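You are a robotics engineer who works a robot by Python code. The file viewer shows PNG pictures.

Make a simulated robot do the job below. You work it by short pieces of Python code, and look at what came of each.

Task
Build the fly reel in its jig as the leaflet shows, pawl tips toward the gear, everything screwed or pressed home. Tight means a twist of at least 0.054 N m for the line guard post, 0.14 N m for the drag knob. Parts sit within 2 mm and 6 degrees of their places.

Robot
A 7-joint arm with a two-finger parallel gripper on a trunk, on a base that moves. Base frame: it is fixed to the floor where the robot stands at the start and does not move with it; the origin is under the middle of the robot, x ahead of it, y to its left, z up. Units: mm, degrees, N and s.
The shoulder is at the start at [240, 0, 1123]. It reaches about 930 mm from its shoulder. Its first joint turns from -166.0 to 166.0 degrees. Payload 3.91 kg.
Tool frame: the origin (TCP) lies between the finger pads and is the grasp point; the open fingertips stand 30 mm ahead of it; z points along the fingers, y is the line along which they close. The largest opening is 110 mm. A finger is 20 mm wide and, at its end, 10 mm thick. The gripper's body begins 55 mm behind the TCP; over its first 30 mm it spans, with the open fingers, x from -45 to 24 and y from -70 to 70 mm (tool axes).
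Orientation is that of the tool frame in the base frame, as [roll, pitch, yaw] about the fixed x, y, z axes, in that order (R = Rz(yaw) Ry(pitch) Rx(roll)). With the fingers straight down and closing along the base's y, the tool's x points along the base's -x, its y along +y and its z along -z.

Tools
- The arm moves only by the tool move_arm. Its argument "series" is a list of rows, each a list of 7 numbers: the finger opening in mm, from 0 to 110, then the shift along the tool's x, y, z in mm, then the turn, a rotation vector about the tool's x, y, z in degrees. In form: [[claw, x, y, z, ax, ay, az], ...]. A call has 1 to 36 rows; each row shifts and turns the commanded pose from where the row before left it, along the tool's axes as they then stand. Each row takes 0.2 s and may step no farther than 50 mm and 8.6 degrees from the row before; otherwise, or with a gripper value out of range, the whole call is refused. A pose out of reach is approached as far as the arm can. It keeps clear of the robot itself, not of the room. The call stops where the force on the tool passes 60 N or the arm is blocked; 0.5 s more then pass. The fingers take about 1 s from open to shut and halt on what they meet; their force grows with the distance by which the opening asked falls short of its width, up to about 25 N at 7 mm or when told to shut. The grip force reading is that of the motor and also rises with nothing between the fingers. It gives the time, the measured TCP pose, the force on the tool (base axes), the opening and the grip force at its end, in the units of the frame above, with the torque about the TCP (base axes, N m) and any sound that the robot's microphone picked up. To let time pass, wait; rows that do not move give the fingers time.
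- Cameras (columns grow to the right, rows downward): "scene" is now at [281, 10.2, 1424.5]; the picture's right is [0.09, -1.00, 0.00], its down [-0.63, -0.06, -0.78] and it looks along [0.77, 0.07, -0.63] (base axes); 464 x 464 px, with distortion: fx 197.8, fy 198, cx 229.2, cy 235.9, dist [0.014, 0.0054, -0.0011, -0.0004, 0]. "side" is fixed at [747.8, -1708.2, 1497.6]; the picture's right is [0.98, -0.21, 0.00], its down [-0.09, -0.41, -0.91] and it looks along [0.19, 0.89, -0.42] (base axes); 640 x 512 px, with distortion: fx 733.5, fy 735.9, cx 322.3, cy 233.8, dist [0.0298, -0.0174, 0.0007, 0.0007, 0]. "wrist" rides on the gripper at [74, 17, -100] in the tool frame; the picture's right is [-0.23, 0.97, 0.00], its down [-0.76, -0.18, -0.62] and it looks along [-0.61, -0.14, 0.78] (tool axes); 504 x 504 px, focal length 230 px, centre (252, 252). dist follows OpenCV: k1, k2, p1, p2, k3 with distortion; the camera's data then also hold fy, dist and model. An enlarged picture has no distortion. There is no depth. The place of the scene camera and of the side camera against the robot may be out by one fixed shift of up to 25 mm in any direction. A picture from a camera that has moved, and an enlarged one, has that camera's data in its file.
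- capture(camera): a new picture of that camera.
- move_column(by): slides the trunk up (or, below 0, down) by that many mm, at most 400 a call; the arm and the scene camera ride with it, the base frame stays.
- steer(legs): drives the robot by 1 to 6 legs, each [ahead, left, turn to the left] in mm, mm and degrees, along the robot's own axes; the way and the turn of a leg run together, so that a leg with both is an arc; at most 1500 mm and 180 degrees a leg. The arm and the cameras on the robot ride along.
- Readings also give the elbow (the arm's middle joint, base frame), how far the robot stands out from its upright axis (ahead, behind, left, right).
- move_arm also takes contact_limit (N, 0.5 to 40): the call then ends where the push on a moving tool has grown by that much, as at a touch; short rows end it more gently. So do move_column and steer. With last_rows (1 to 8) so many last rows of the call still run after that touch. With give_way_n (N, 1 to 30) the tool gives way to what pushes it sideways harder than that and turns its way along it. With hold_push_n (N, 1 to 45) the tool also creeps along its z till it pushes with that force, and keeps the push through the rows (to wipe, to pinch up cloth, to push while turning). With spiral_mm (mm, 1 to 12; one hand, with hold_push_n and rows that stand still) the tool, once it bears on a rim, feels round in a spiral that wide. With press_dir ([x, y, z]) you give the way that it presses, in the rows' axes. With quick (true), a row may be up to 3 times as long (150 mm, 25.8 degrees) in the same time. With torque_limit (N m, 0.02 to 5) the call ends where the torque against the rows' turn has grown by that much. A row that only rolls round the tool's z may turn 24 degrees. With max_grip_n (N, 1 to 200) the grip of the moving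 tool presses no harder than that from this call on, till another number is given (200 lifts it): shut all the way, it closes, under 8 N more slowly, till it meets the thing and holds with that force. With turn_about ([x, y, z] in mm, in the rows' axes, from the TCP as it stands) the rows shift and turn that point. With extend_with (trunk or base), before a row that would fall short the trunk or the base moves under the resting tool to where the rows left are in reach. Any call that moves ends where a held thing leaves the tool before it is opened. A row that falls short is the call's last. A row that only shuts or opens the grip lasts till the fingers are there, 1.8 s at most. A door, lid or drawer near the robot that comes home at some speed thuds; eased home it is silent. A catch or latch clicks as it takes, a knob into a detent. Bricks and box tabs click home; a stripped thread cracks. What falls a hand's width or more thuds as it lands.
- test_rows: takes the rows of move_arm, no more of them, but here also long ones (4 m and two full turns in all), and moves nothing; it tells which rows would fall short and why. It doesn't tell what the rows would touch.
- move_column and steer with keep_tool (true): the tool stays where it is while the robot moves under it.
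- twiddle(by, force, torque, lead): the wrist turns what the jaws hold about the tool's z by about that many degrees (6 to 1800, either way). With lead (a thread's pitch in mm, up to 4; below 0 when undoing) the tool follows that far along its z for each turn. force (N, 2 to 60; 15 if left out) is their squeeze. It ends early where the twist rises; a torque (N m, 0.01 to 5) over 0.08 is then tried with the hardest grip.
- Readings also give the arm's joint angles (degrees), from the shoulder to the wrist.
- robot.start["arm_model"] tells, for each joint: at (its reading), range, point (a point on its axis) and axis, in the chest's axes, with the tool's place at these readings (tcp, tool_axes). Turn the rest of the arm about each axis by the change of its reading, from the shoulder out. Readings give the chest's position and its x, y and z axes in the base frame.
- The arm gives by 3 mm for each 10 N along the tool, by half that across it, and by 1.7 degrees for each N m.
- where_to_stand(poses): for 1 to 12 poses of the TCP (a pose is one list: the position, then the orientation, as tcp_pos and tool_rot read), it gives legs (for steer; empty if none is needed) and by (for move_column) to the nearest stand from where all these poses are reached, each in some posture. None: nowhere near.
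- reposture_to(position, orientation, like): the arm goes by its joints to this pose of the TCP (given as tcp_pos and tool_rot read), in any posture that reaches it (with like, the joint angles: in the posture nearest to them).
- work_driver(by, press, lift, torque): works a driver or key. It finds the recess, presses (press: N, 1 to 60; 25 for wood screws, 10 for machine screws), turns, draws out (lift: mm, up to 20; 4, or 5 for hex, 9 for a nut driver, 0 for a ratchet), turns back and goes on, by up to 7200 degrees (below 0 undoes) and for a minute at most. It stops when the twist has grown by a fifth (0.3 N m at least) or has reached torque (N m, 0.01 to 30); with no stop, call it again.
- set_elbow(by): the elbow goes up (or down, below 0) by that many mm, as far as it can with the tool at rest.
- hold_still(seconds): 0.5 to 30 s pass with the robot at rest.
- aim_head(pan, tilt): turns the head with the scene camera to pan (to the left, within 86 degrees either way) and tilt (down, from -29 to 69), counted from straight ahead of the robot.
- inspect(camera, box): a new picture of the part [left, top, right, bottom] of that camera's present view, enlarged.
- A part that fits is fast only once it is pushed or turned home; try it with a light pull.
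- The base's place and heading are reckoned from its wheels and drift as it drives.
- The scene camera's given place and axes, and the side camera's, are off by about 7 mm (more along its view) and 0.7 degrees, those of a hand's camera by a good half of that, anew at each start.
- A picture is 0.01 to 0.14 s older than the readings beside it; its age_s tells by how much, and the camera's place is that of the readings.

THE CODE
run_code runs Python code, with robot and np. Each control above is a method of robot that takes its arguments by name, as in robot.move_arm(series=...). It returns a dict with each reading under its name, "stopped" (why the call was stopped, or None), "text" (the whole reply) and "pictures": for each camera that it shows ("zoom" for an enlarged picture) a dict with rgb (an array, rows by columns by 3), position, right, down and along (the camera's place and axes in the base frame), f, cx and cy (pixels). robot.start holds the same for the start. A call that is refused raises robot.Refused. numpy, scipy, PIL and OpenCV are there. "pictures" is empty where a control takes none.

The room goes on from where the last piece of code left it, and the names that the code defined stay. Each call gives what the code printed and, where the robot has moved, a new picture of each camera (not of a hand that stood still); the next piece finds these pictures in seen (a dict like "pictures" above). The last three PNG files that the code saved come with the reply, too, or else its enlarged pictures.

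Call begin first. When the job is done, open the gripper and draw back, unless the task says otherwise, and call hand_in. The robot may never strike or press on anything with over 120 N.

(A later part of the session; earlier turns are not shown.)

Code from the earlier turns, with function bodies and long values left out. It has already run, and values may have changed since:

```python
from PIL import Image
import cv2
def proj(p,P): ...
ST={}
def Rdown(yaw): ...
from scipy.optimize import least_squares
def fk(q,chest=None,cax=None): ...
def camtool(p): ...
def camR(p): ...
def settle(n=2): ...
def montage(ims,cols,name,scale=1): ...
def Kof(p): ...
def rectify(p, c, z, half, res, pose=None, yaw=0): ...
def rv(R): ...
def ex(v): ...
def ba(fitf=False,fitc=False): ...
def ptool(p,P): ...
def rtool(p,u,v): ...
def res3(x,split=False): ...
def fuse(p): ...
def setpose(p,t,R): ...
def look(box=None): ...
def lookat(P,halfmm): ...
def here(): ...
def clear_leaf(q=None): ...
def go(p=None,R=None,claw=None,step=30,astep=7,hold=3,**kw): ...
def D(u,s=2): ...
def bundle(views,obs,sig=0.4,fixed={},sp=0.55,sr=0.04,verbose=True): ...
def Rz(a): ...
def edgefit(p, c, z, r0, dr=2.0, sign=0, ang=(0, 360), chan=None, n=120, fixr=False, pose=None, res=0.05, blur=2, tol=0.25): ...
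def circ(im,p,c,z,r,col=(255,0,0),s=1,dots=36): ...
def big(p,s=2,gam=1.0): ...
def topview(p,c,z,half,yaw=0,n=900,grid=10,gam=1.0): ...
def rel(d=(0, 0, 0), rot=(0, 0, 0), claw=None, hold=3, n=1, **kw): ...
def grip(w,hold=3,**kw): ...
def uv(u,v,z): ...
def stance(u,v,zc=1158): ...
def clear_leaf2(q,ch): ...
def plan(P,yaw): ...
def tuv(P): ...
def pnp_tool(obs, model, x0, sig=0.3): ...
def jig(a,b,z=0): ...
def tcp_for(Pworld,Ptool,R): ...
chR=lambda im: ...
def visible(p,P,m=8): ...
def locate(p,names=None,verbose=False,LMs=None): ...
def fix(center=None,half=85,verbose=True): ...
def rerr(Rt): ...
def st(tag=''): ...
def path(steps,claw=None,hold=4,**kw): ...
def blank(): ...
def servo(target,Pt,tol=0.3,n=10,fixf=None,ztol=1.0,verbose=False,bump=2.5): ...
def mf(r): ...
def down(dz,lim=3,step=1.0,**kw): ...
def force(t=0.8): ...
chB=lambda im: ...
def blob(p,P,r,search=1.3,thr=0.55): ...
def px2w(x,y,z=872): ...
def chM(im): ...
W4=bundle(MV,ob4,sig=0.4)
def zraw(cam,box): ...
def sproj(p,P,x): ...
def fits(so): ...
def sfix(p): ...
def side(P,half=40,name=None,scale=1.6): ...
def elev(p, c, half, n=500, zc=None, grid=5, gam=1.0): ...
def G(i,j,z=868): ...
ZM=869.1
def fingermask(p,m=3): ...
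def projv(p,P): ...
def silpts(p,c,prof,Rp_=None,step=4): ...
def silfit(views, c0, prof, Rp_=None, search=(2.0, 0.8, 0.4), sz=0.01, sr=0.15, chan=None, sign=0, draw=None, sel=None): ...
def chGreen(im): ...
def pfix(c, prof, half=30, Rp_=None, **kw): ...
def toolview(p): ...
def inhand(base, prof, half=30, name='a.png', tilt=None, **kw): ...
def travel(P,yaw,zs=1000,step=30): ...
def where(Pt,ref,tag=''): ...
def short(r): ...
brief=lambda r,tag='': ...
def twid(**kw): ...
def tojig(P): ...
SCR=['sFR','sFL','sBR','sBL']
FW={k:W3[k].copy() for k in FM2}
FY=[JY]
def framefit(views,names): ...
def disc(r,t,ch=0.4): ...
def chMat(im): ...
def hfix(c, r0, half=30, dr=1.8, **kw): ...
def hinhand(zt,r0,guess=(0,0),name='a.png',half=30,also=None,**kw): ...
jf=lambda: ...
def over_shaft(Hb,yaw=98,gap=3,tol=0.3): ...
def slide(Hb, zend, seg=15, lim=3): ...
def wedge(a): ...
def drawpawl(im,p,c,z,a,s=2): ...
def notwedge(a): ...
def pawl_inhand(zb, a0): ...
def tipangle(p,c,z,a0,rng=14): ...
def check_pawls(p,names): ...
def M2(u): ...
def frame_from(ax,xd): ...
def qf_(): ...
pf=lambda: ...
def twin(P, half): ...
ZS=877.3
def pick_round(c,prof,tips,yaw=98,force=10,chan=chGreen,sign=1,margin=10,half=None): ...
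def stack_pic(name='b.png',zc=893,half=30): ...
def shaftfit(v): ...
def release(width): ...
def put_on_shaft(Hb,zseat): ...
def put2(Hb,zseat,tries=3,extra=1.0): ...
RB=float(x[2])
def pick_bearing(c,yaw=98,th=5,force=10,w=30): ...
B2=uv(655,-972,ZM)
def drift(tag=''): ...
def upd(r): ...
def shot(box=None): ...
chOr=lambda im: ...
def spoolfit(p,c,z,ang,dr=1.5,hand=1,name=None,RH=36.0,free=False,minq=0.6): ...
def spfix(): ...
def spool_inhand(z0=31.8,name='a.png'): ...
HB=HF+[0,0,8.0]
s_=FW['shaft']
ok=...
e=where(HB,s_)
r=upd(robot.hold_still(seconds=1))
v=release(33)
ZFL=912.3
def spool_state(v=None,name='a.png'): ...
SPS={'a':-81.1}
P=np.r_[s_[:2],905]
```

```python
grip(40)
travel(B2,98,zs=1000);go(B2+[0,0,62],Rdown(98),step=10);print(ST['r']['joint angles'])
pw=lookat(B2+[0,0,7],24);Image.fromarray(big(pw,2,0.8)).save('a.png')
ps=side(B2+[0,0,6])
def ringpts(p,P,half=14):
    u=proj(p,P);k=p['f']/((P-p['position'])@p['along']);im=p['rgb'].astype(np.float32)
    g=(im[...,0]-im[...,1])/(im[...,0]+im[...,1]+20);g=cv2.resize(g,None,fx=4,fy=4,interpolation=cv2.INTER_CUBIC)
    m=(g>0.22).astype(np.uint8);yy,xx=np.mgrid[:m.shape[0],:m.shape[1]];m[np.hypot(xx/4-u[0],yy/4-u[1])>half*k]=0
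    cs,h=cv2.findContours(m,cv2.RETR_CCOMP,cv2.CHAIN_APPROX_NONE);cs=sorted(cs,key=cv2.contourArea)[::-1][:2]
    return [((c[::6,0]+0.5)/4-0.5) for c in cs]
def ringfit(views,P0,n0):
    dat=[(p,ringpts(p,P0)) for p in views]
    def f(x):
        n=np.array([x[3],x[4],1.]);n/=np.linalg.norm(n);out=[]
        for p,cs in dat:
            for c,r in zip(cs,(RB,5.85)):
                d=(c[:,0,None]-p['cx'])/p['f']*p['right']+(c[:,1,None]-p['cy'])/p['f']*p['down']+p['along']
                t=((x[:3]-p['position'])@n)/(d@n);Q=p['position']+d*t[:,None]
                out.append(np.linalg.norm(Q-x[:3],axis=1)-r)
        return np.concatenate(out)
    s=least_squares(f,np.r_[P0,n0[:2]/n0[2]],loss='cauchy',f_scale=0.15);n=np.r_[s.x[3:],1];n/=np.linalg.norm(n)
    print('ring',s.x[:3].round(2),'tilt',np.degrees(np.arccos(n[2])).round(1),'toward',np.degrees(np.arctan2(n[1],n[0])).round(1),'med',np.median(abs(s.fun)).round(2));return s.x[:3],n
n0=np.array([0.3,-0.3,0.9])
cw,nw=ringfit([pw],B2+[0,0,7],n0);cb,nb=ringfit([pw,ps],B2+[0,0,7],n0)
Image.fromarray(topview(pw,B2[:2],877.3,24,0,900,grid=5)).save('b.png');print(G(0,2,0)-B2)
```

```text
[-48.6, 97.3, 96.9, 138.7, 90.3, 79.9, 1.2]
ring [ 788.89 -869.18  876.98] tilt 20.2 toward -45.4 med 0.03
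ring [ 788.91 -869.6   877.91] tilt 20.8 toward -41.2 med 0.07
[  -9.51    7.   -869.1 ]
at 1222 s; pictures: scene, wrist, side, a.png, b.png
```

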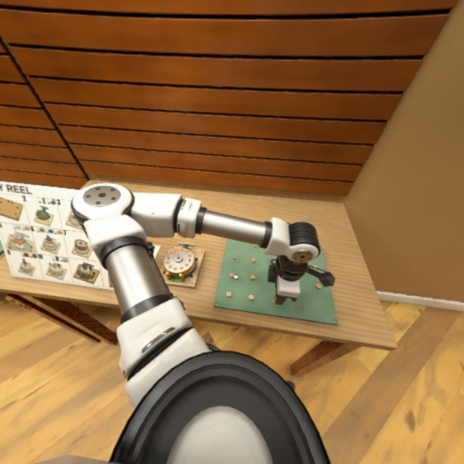

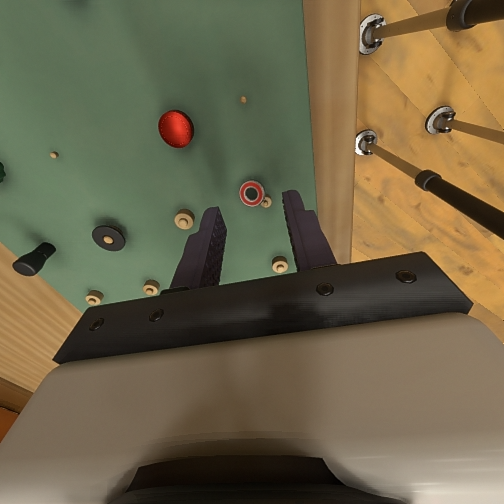

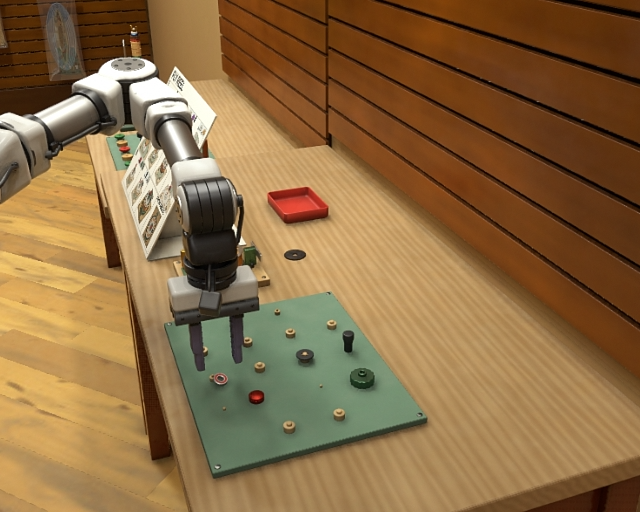

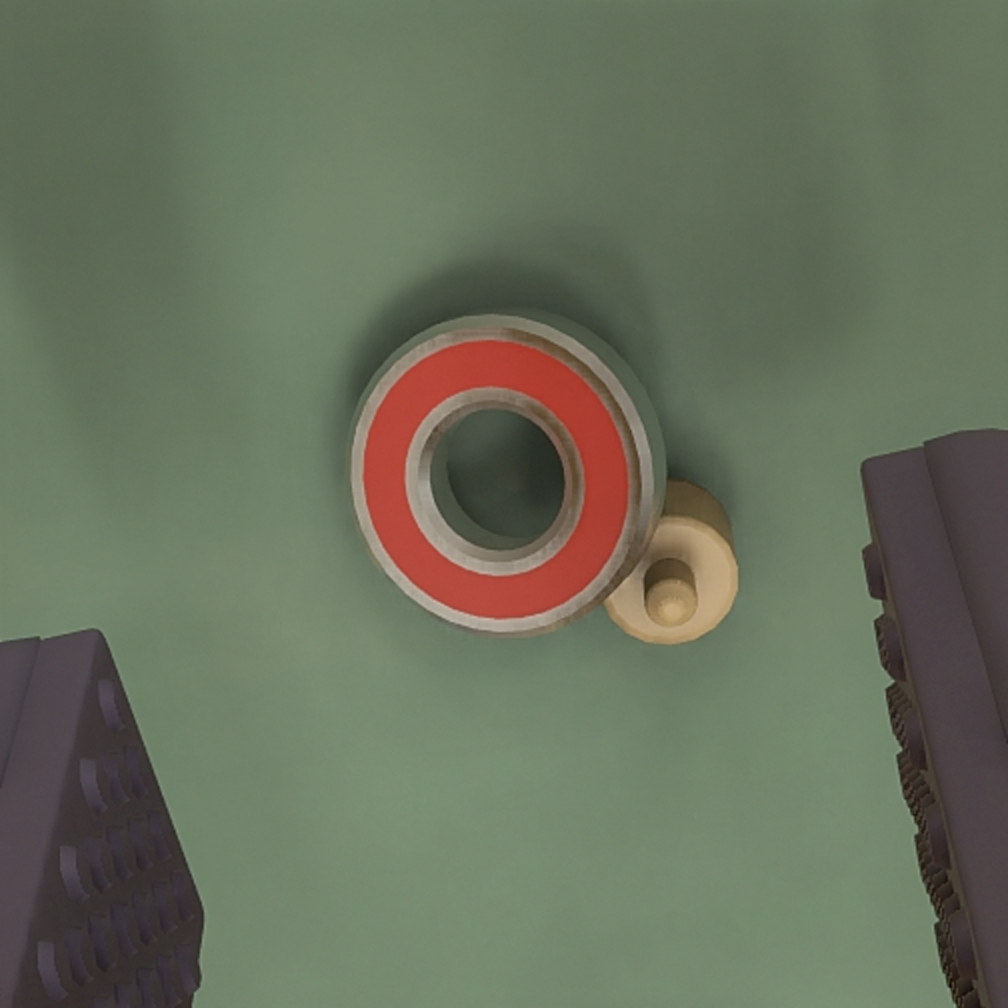

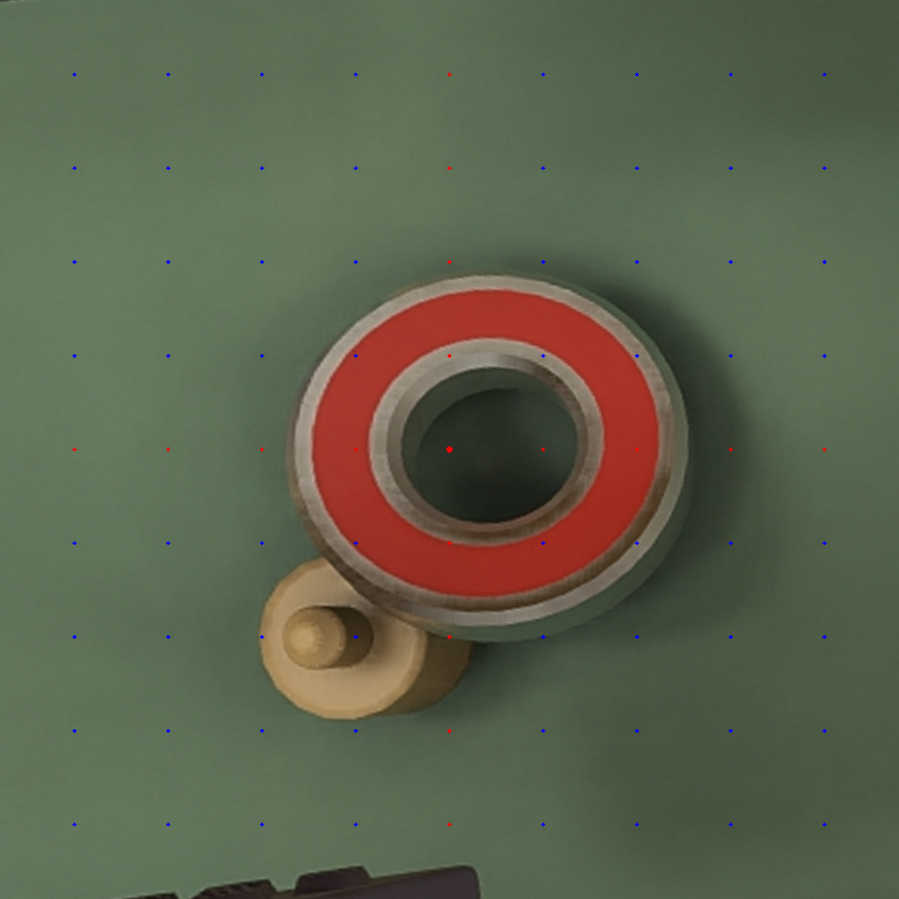

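```python
cT=np.array([788.9,-869.3,877.1]);nb=(nw+nb)/np.linalg.norm(nw+nb);cM=cT-2.5*nb
def rfix():
    p=lookat(cT,20);cs=ringpts(p,cT)
    def f(x):
        out=[]
        for c,r in zip(cs,(RB,5.85)):
            d=(c[:,0,None]-p['cx'])/p['f']*p['right']+(c[:,1,None]-p['cy'])/p['f']*p['down']+p['along']
            P=cT+np.r_[x,0];t=((P-p['position'])@nb)/(d@nb);out.append(np.linalg.norm(p['position']+d*t[:,None]-P,axis=1)-r)
        return np.concatenate(out)
    s=least_squares(f,[0,0],loss='cauchy',f_scale=0.2);setpose(p,p['t']-np.r_[s.x,0],p['R']);p['res']=(s.x.round(2),np.median(abs(s.fun)).round(2))
    ST['p']=p['t'].copy();ST['R']=p['R'].copy();return p
grip(31)
go(np.r_[cM[:2],ZM+50],Rdown(137),step=6)
servo(np.r_[cM[:2],ZM+48],[0,0,0],tol=0.8,ztol=2.5,fixf=rfix)
r=go(np.r_[cM[:2],ZM+34],Rdown(137),step=3,contact_limit=2);assert not r['stopped']
p=servo(np.r_[cM[:2],ZM+32.3],[0,0,0],tol=0.5,ztol=0.7,fixf=rfix)
grip(24);grip(0,max_grip_n=4);r=grip(0,max_grip_n=8);brief(r)
path([(0.5,-0.5,1.5)]*4+[(0,0,5)]*4)
pt=toolview(lookat(ST['p']+ST['R']@np.array([0,0,26]),22));Image.fromarray(big(pt,2,0.8)).save('a.png')
P=ST['p']+ST['R']@np.array([0,0,28]);Image.fromarray(elev(side(P),P,22,800,grid=2)).save('c.png')
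```

```text
servo 0 err [ 0.13  0.76 -2.36] rot [179.83  -0.11 -42.8 ] (array([-0.16,  0.5 ]), np.float64(0.07))
servo 4 err [-0.2   0.18 -0.08] rot [179.81  -0.1  -42.9 ] (array([-0.48,  0.48]), np.float64(0.06))
t 1236.1 p [788.8, -867.9, 901.8] rot [179.8, -0.1, -42.9] F [0.1, -0.2, 0.5] T [0.01, -0.01, 0.01] w 19.4 g 7.4 ['mean force: [0.07, 0.11, -0.02]']
at 1239 s; pictures: scene, wrist, side, a.png, c.png
```

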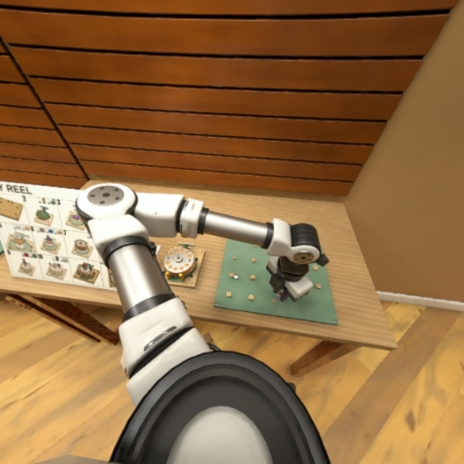

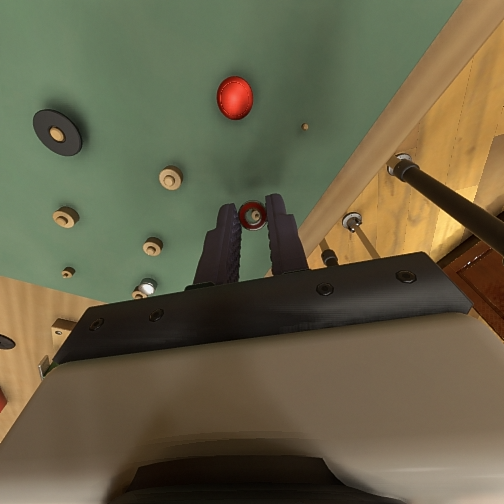

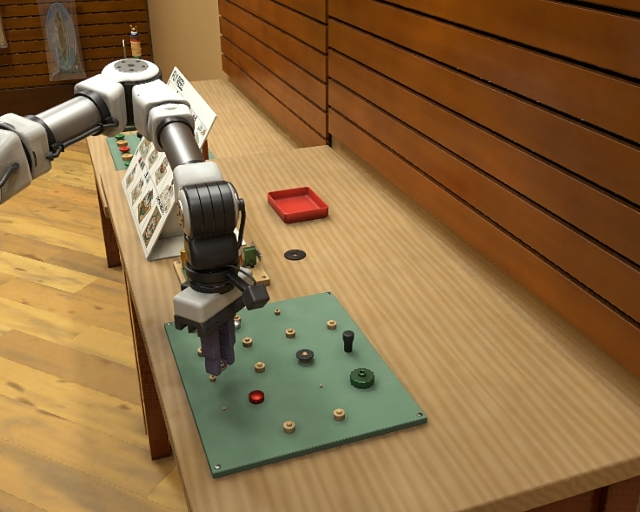

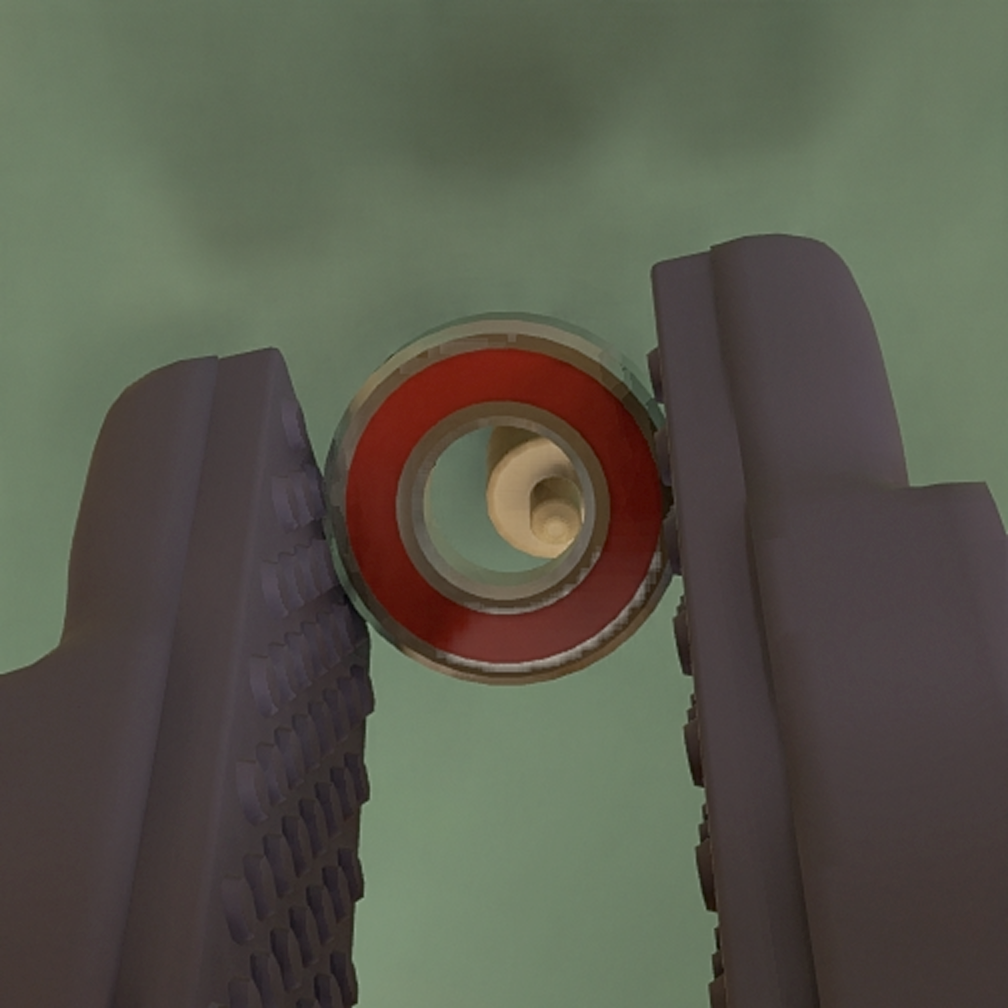

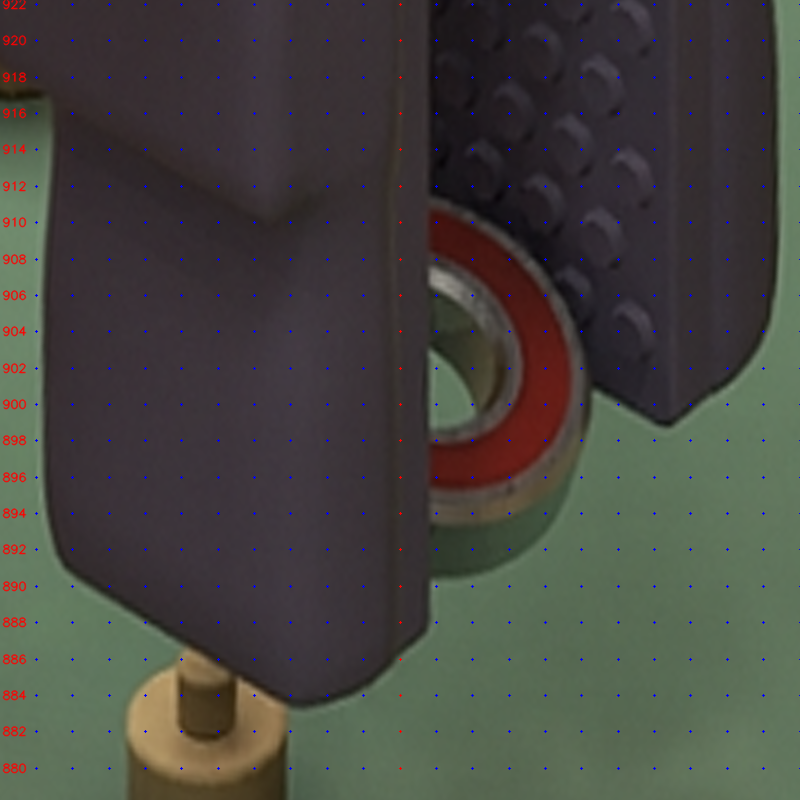

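```python
B3=uv(748,-929,ZM)
go(np.r_[ST['p'][:2],945],None,step=8,hold=0)
go(np.r_[B3[:2],945],Rdown(98),step=12,astep=5)
go(np.r_[B3[:2],ZM+37],Rdown(98),step=5,contact_limit=2)
r=path([(0,0,-0.5)]*14,hold=2,contact_limit=1.5);print(ST['p'][2]-ZM)
brief(grip(24));brief(grip(30))
path([(0,0,3)]*5)
pw=lookat(B3+[0,0,5],22);Image.fromarray(big(pw,2,0.8)).save('a.png')
cw,nw=ringfit([pw],B3+[0,0,5],np.array([0,0,1.]))
```

```text
STOPPED stopped in row 9: the force on the tool changed by as much as was asked; the commanded pose now lies on the row's line, as far along as the tool got
32.94504437904868
t 1248.1 p [876.5, -811.9, 902.0] rot [180.0, 0.3, -82.2] F [0.0, -0.3, -1.3] T [0.01, -0.02, -0.04] w 23.9 g 0.0 ['mean force: [-0.03, 0.04, -0.16]']
t 1249.5 p [876.4, -811.7, 902.0] rot [180.0, -0.3, -82.3] F [0.1, -0.1, 0.0] T [-0.01, 0.02, 0.01] w 29.9 g 0.0 ['mean force: [0.13, 0.06, -0.01]']
ring [ 875.09 -810.88  874.14] tilt 0.0 toward 30.4 med 0.04
at 1251 s; pictures: scene, wrist, side, a.png
```

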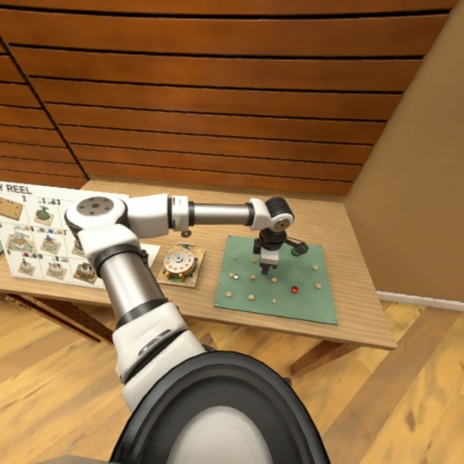

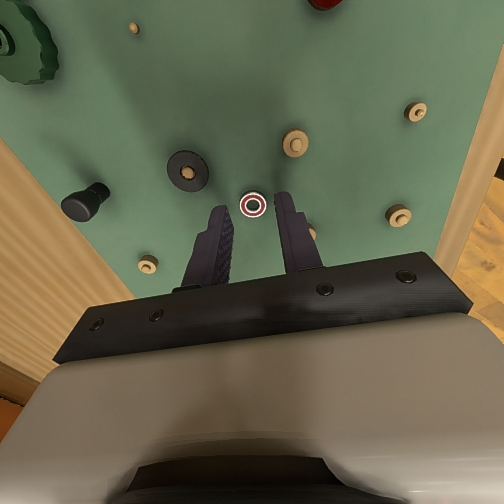

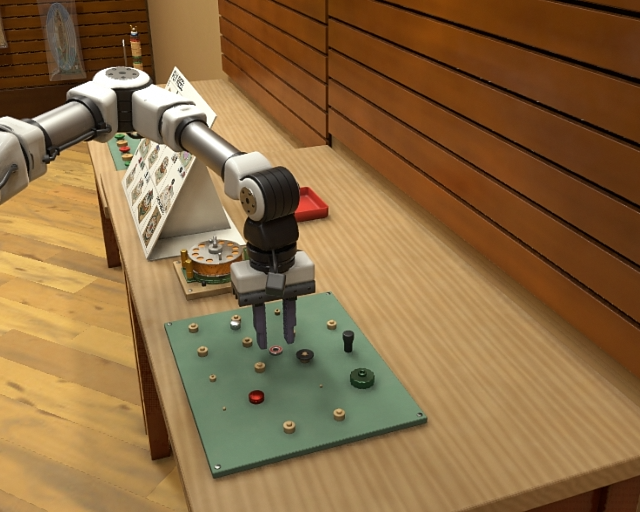

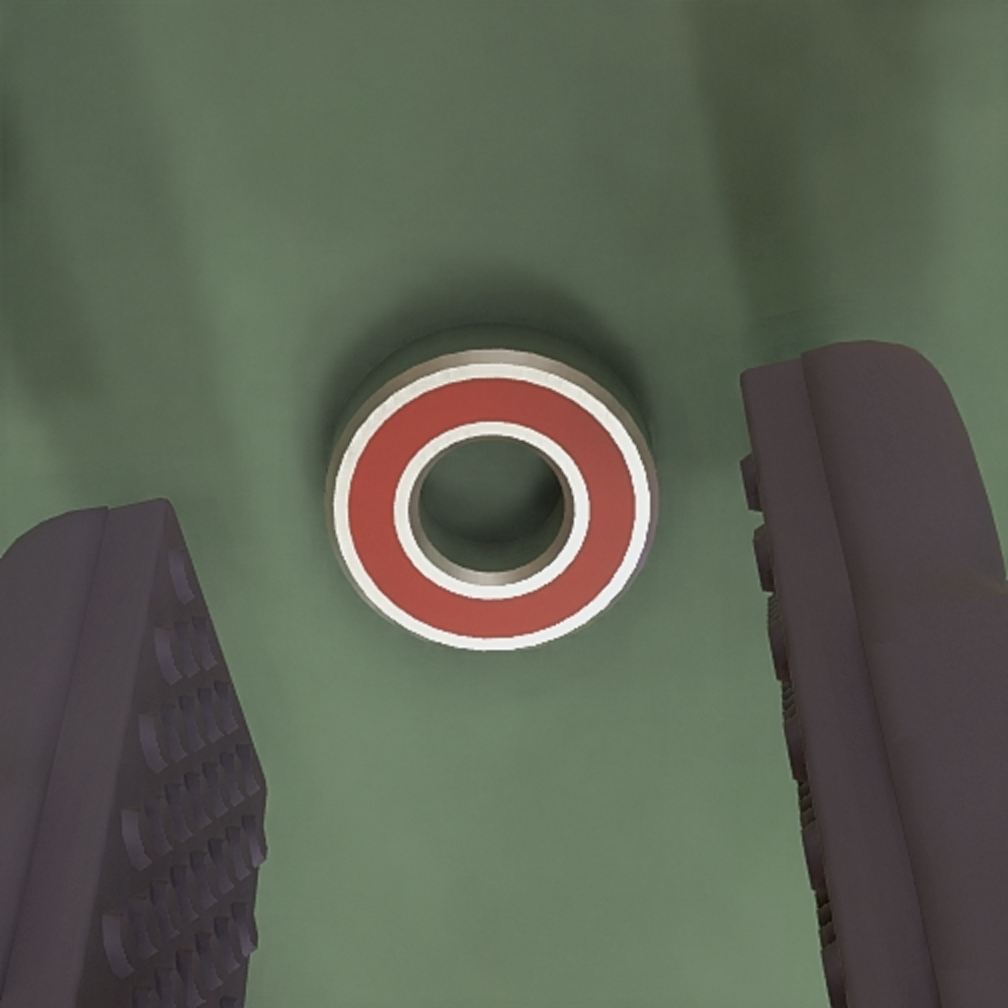

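```python
HB=pick_bearing(np.r_[cw[:2],ZM]);print(HB)
ok=put2(HB,920.8,extra=1.0);print(ok)
if ok:
    v=release(28);spool_state(v);stack_pic(zc=922)
```

```text
servo 1 err [-0.35 -0.83  0.26] rot [-179.99   -0.32  -82.26] (8.49, 1.0)
servo 10 err [0.31 0.94 0.54] rot [179.98   0.24 -81.69] (8.54, 1.0)
F [0.26 0.33 0.28]
t 1270.1 p [876.8, -811.2, 899.3] rot [-180.0, 0.2, -81.7] F [0.4, 0.4, -0.1] T [0.02, 0.02, -0.02] w 18.9 g 9.4 ['mean force: [-0.12, 0.35, 0.0]']
in hand [-0.76  0.03  8.52] 1.0
[-0.759  0.029 31.055]
servo 1 err [-0.22 -0.06 -0.19] rot [179.97  -0.03 -81.52] {'sFR': 0.24, 'sFL': 0.2, 'sBR': 0.24, 'sBL': 0.23}
  z 944.0 off [0.16 0.15] F [-0.1 -0.2 -0.2] 3
  z 931.3 off [ 0.39 -0.43] F [ 0.2 -0.3 -0.1] 4
servo 5 err [-0.34  0.14  0.38] rot [-179.99   -0.01  -81.53] {'sFR': 0.23, 'sFL': 0.18, 'sBR': 0.19, 'sBL': 0.23}
  z 930.6 off [ 0.25 -0.09] F [-0.5  0.1  0.1] 3
  z 922.9 off [0.32 0.44] F [ 0.2 -0.   0.2] 4
  z 921.4 off [-0.35  0.19] F [1.  0.2 0.4] 4
 part-ref [ -0.39   0.23 -19.45] rot [-180.    -0.   -81.6] 4
gap 0.5959786572543635
True
t 1293.8 p [811.9, -543.0, 952.6] rot [-180.0, 0.0, -81.5] F [0.4, 0.3, -0.1] T [-0.01, -0.01, -0.01] w 27.7 g 0.1 ['mean force: [0.46, -0.09, -0.03]']
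shaft moved [-0.02  0.01] 2.04 1.0 4 True
spool off [-0.42 -0.14] z by scale 912.13 angle vs frame -0.16 (8, 0.03, 6.06) {'sFR': 0.16, 'sFL': 0.18, 'sBR': 0.21, 'sBL': 0.12}
at 1296 s; pictures: scene, wrist, side, a.png, b.png
```

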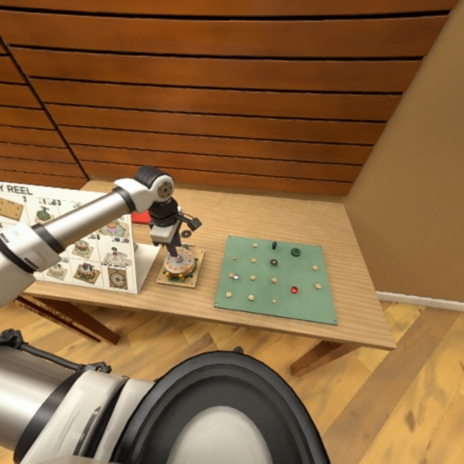

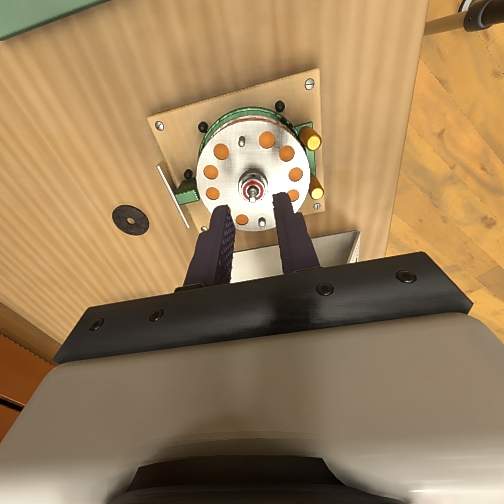

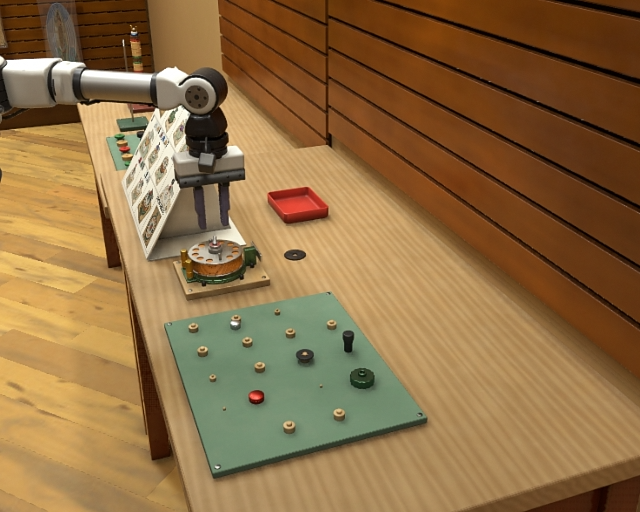

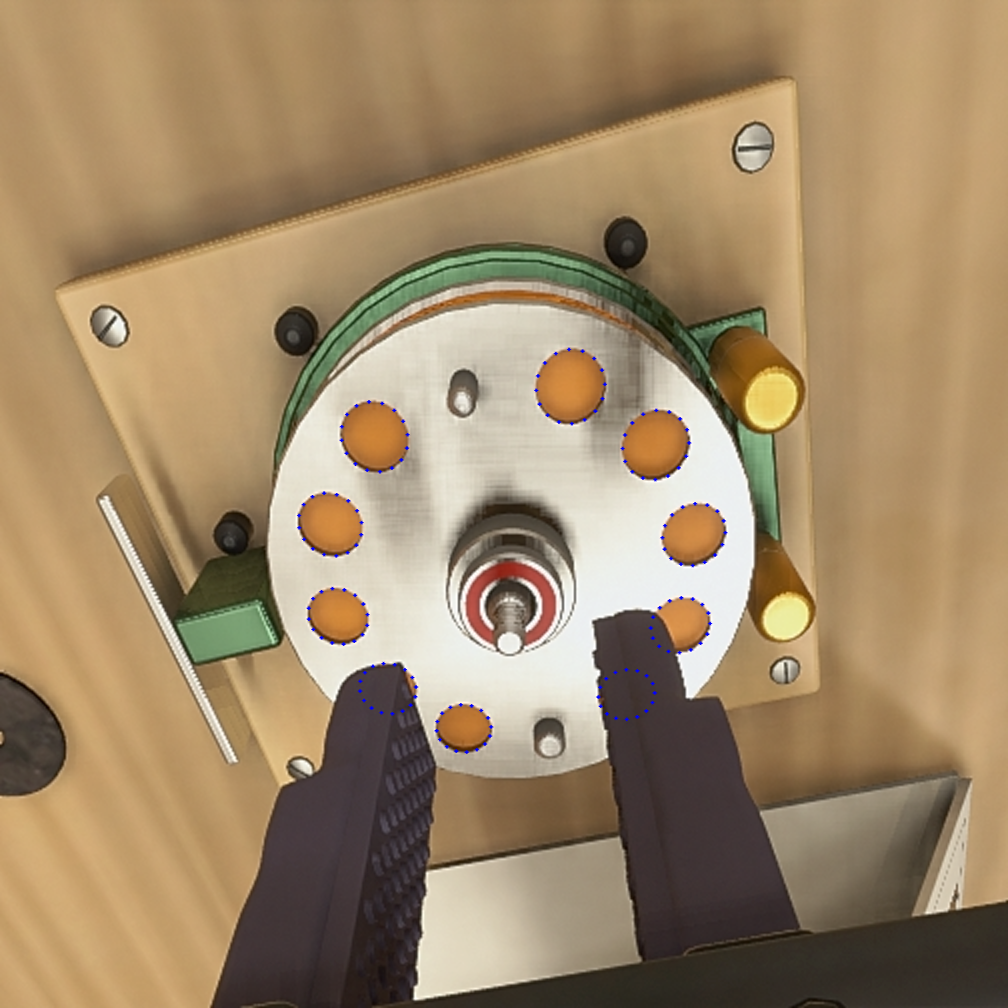

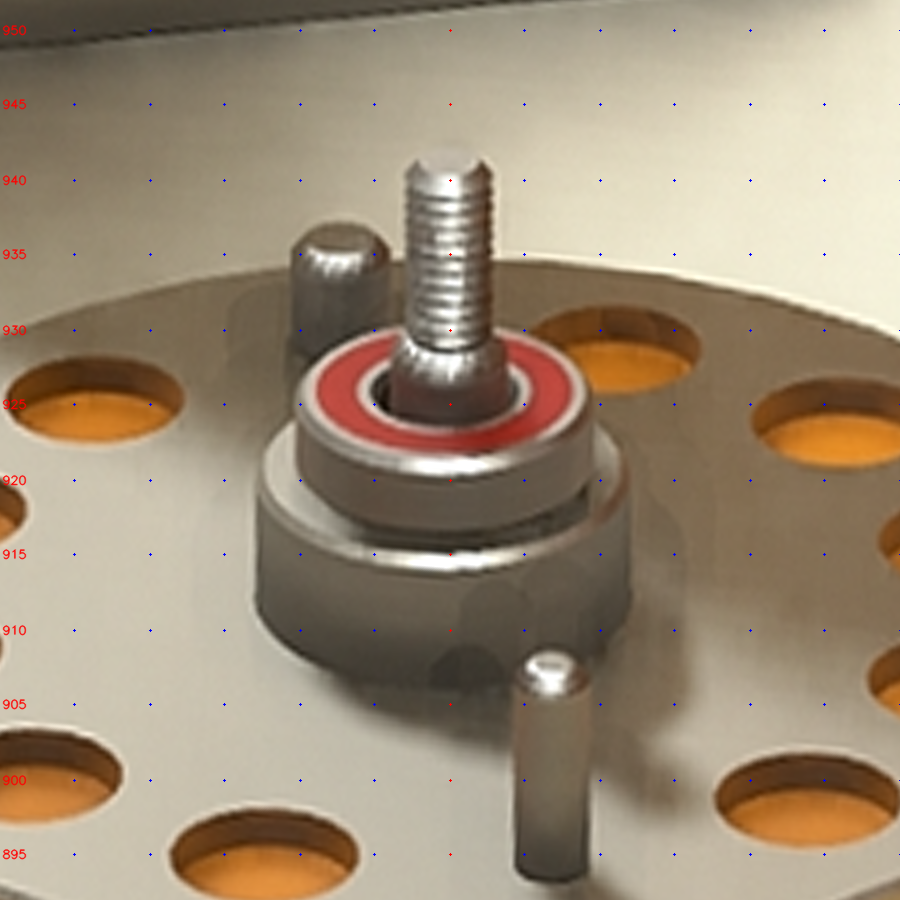

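```python
K=np.r_[W4['black'][:2],ZS]
travel(K,98);grip(38);go(K+[0,0,46],Rdown(98),step=10)
p=lookat(K,22);Image.fromarray(topview(p,K[:2],ZS+3,20,0,800,grid=5,gam=0.6)).save('a.png')
Image.fromarray(elev(side(K),K,20,800,grid=1,gam=0.6)).save('b.png')
```

```text
at 1303 s; pictures: scene, wrist, side, a.png, b.png
```

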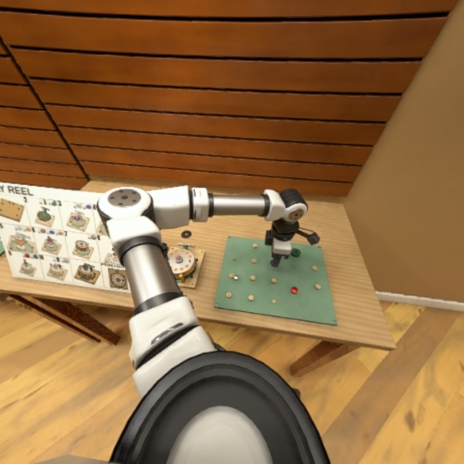

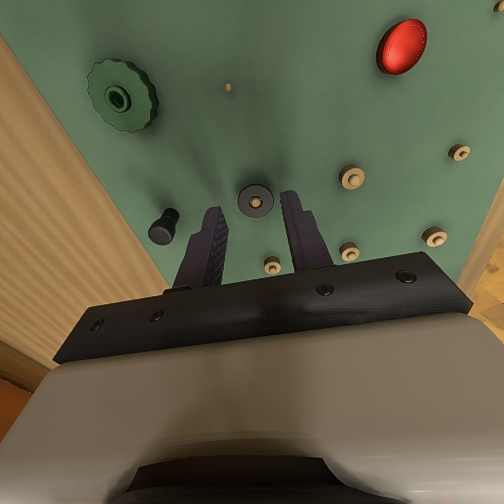

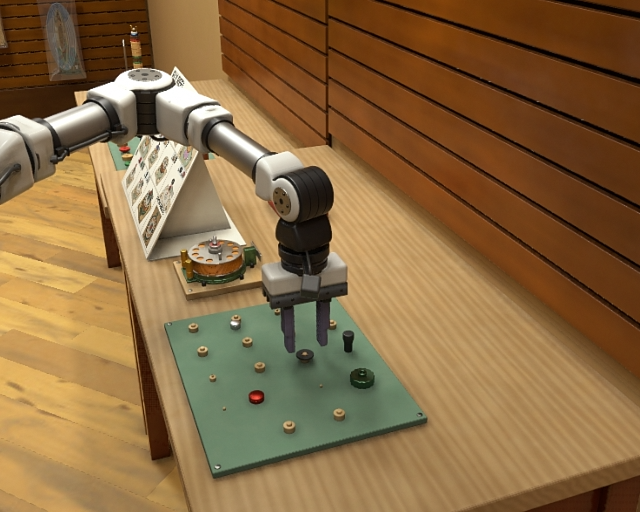

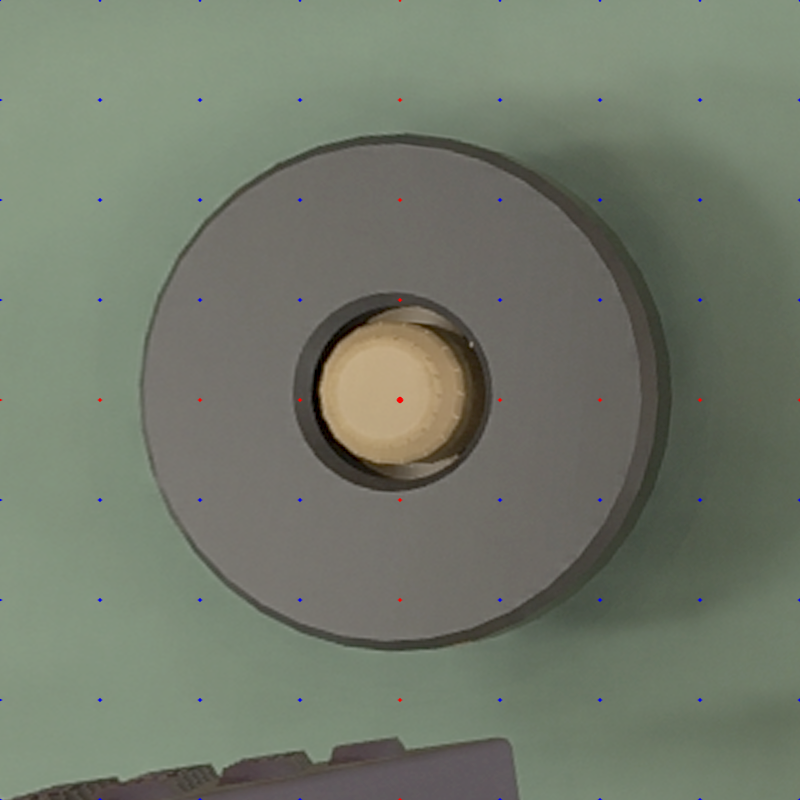

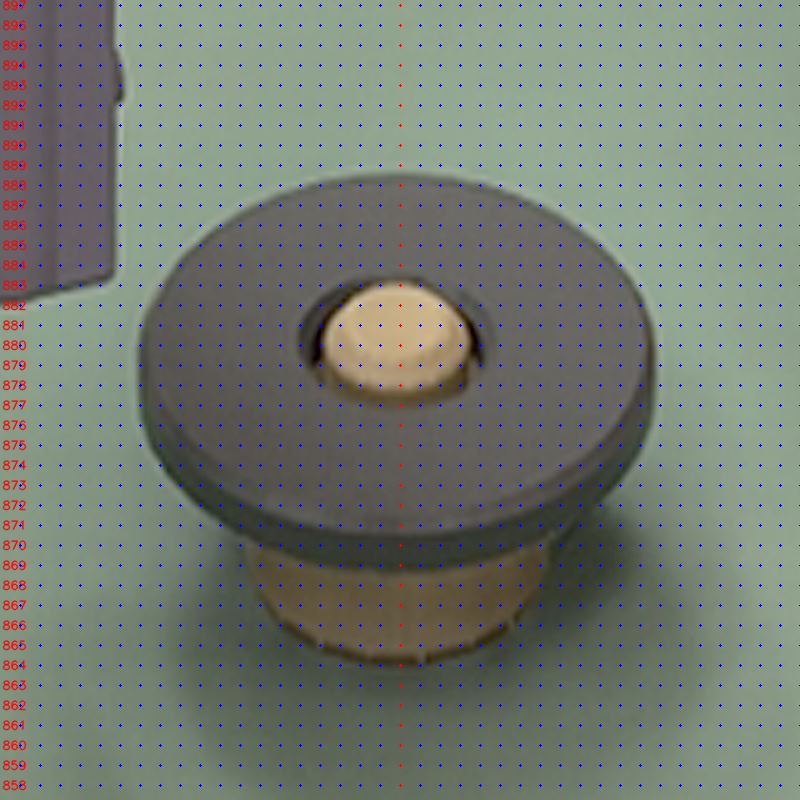

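```python
BLK=disc(13,3,0.6)
HB=pick_round(K,BLK,-1.0,sign=0,chan=None)
HT=hinhand(HB[2]-3,4.95,name='c.png');print(HB,HT)
```

```text
found [ 0.2   1.27 -0.  ] -0.43 0.61
servo 1 err [ 0.15 -0.58  0.36] rot [-179.99   -0.    -82.01] (-0.06, 0.96)
servo 6 err [ 0.05  0.39 -0.43] rot [-179.99    0.02  -82.03] (-0.28, 0.78)
t 1322.9 p [913.9, -840.6, 906.8] rot [-180.0, 0.0, -82.0] F [0.2, -0.2, -0.1] T [-0.01, -0.03, 0.02] w 26.3 g 9.5 ['mean force: [-0.43, -0.09, 0.12]']
in hand [ 0.04  0.05 29.43] -0.02 1.0
in hand [-0.12  0.03  4.87] 0.91
[ 0.04   0.054 29.426] [-0.117  0.032 26.426]
at 1326 s; pictures: scene, wrist, side, a.png, c.png
```

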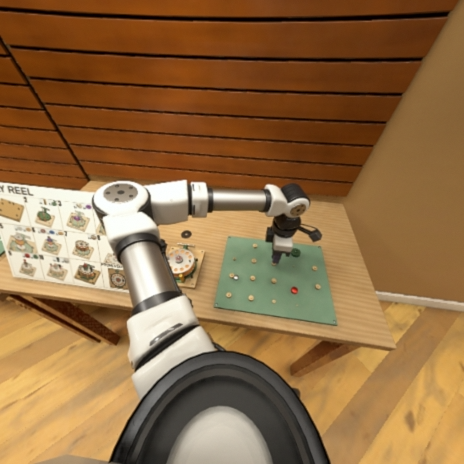

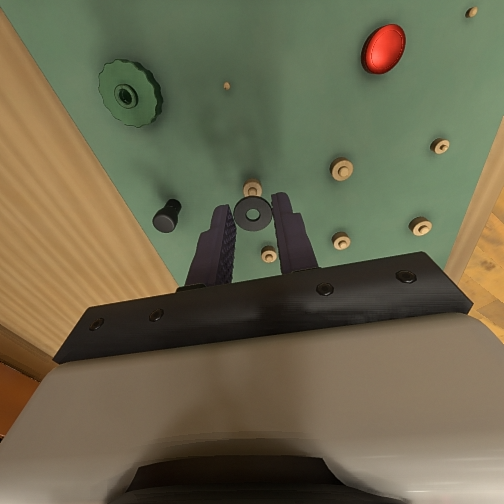

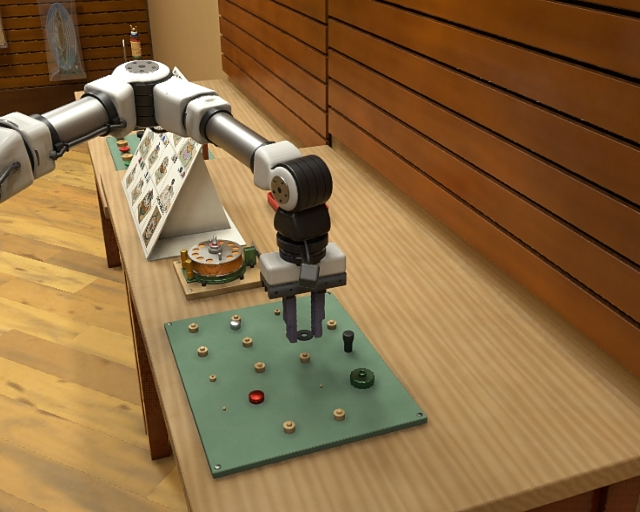

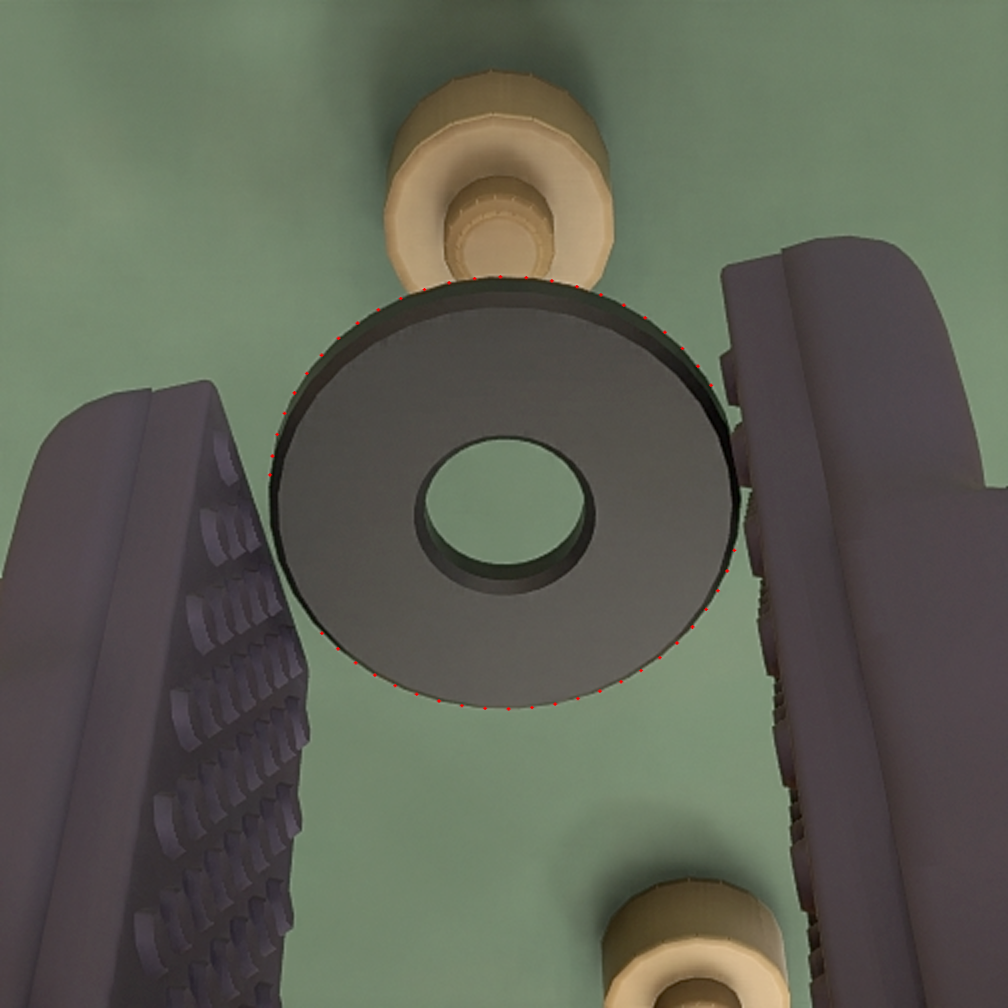

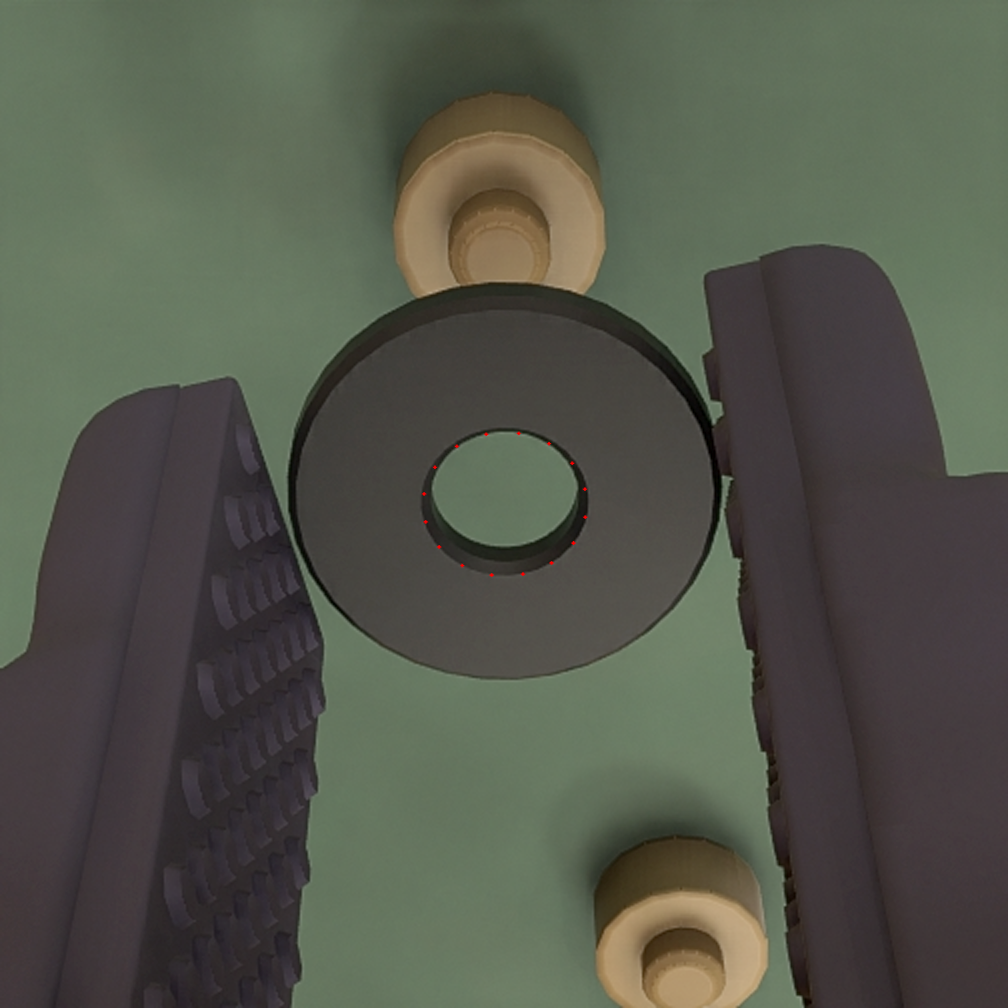

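```python
ok=put2(HB,925.8,extra=-1.1);print(ok)
e=where(HB,FW['shaft']);z=FW['shaft'][2]+e[2];print(z)
if z<926.9:
    v=release(34);spool_state(v)
stack_pic(zc=922)
```

```text
servo 1 err [ 0.13 -0.15  0.07] rot [-180.      0.    -82.01] {'sFR': 0.06, 'sFL': 0.07, 'sBR': 0.06}
  z 943.7 off [-0.17  0.12] F [ 0.  -0.1  0.1] 3
  z 932.1 off [-0.14  0.31] F [0.1 0.  0.3] 3
servo 3 err [ 0.06 -0.24 -0.16] rot [-179.98   -0.    -82.01] {'sFR': 0.09, 'sFL': 0.07, 'sBR': 0.09}
  z 931.2 off [-0.07  0.24] F [ 0.1 -0.2 -0.3] 3
  z 927.5 off [ 0.57 -0.31] F [-0.9  0.1  2.1] 3
  z 925.4 off [ 0.44 -0.25] F [-0.5  0.1  0.2] 3
 part-ref [  0.45  -0.24 -15.39] rot [-180.   -0.  -82.] 3
gap -0.346573008592145
True
 part-ref [  0.46  -0.24 -15.42] rot [-180.   -0.  -82.] 3
925.4214689173492
t 1344.6 p [813.3, -542.4, 956.0] rot [-180.0, 0.0, -82.0] F [0.4, 0.4, -0.6] T [0.0, 0.0, 0.0] w 39.3 g 0.1 ['mean force: [0.05, 0.01, -0.14]']
shaft moved [ 0.1  -0.06] 2.07 1.0 3 True
spool off [-0.48 -0.12] z by scale 912.01 angle vs frame -0.22 (7, 0.04, 6.07) {'sFR': 0.07, 'sFL': 0.05, 'sBR': 0.08}
at 1347 s; pictures: scene, wrist, side, a.png, b.png
```

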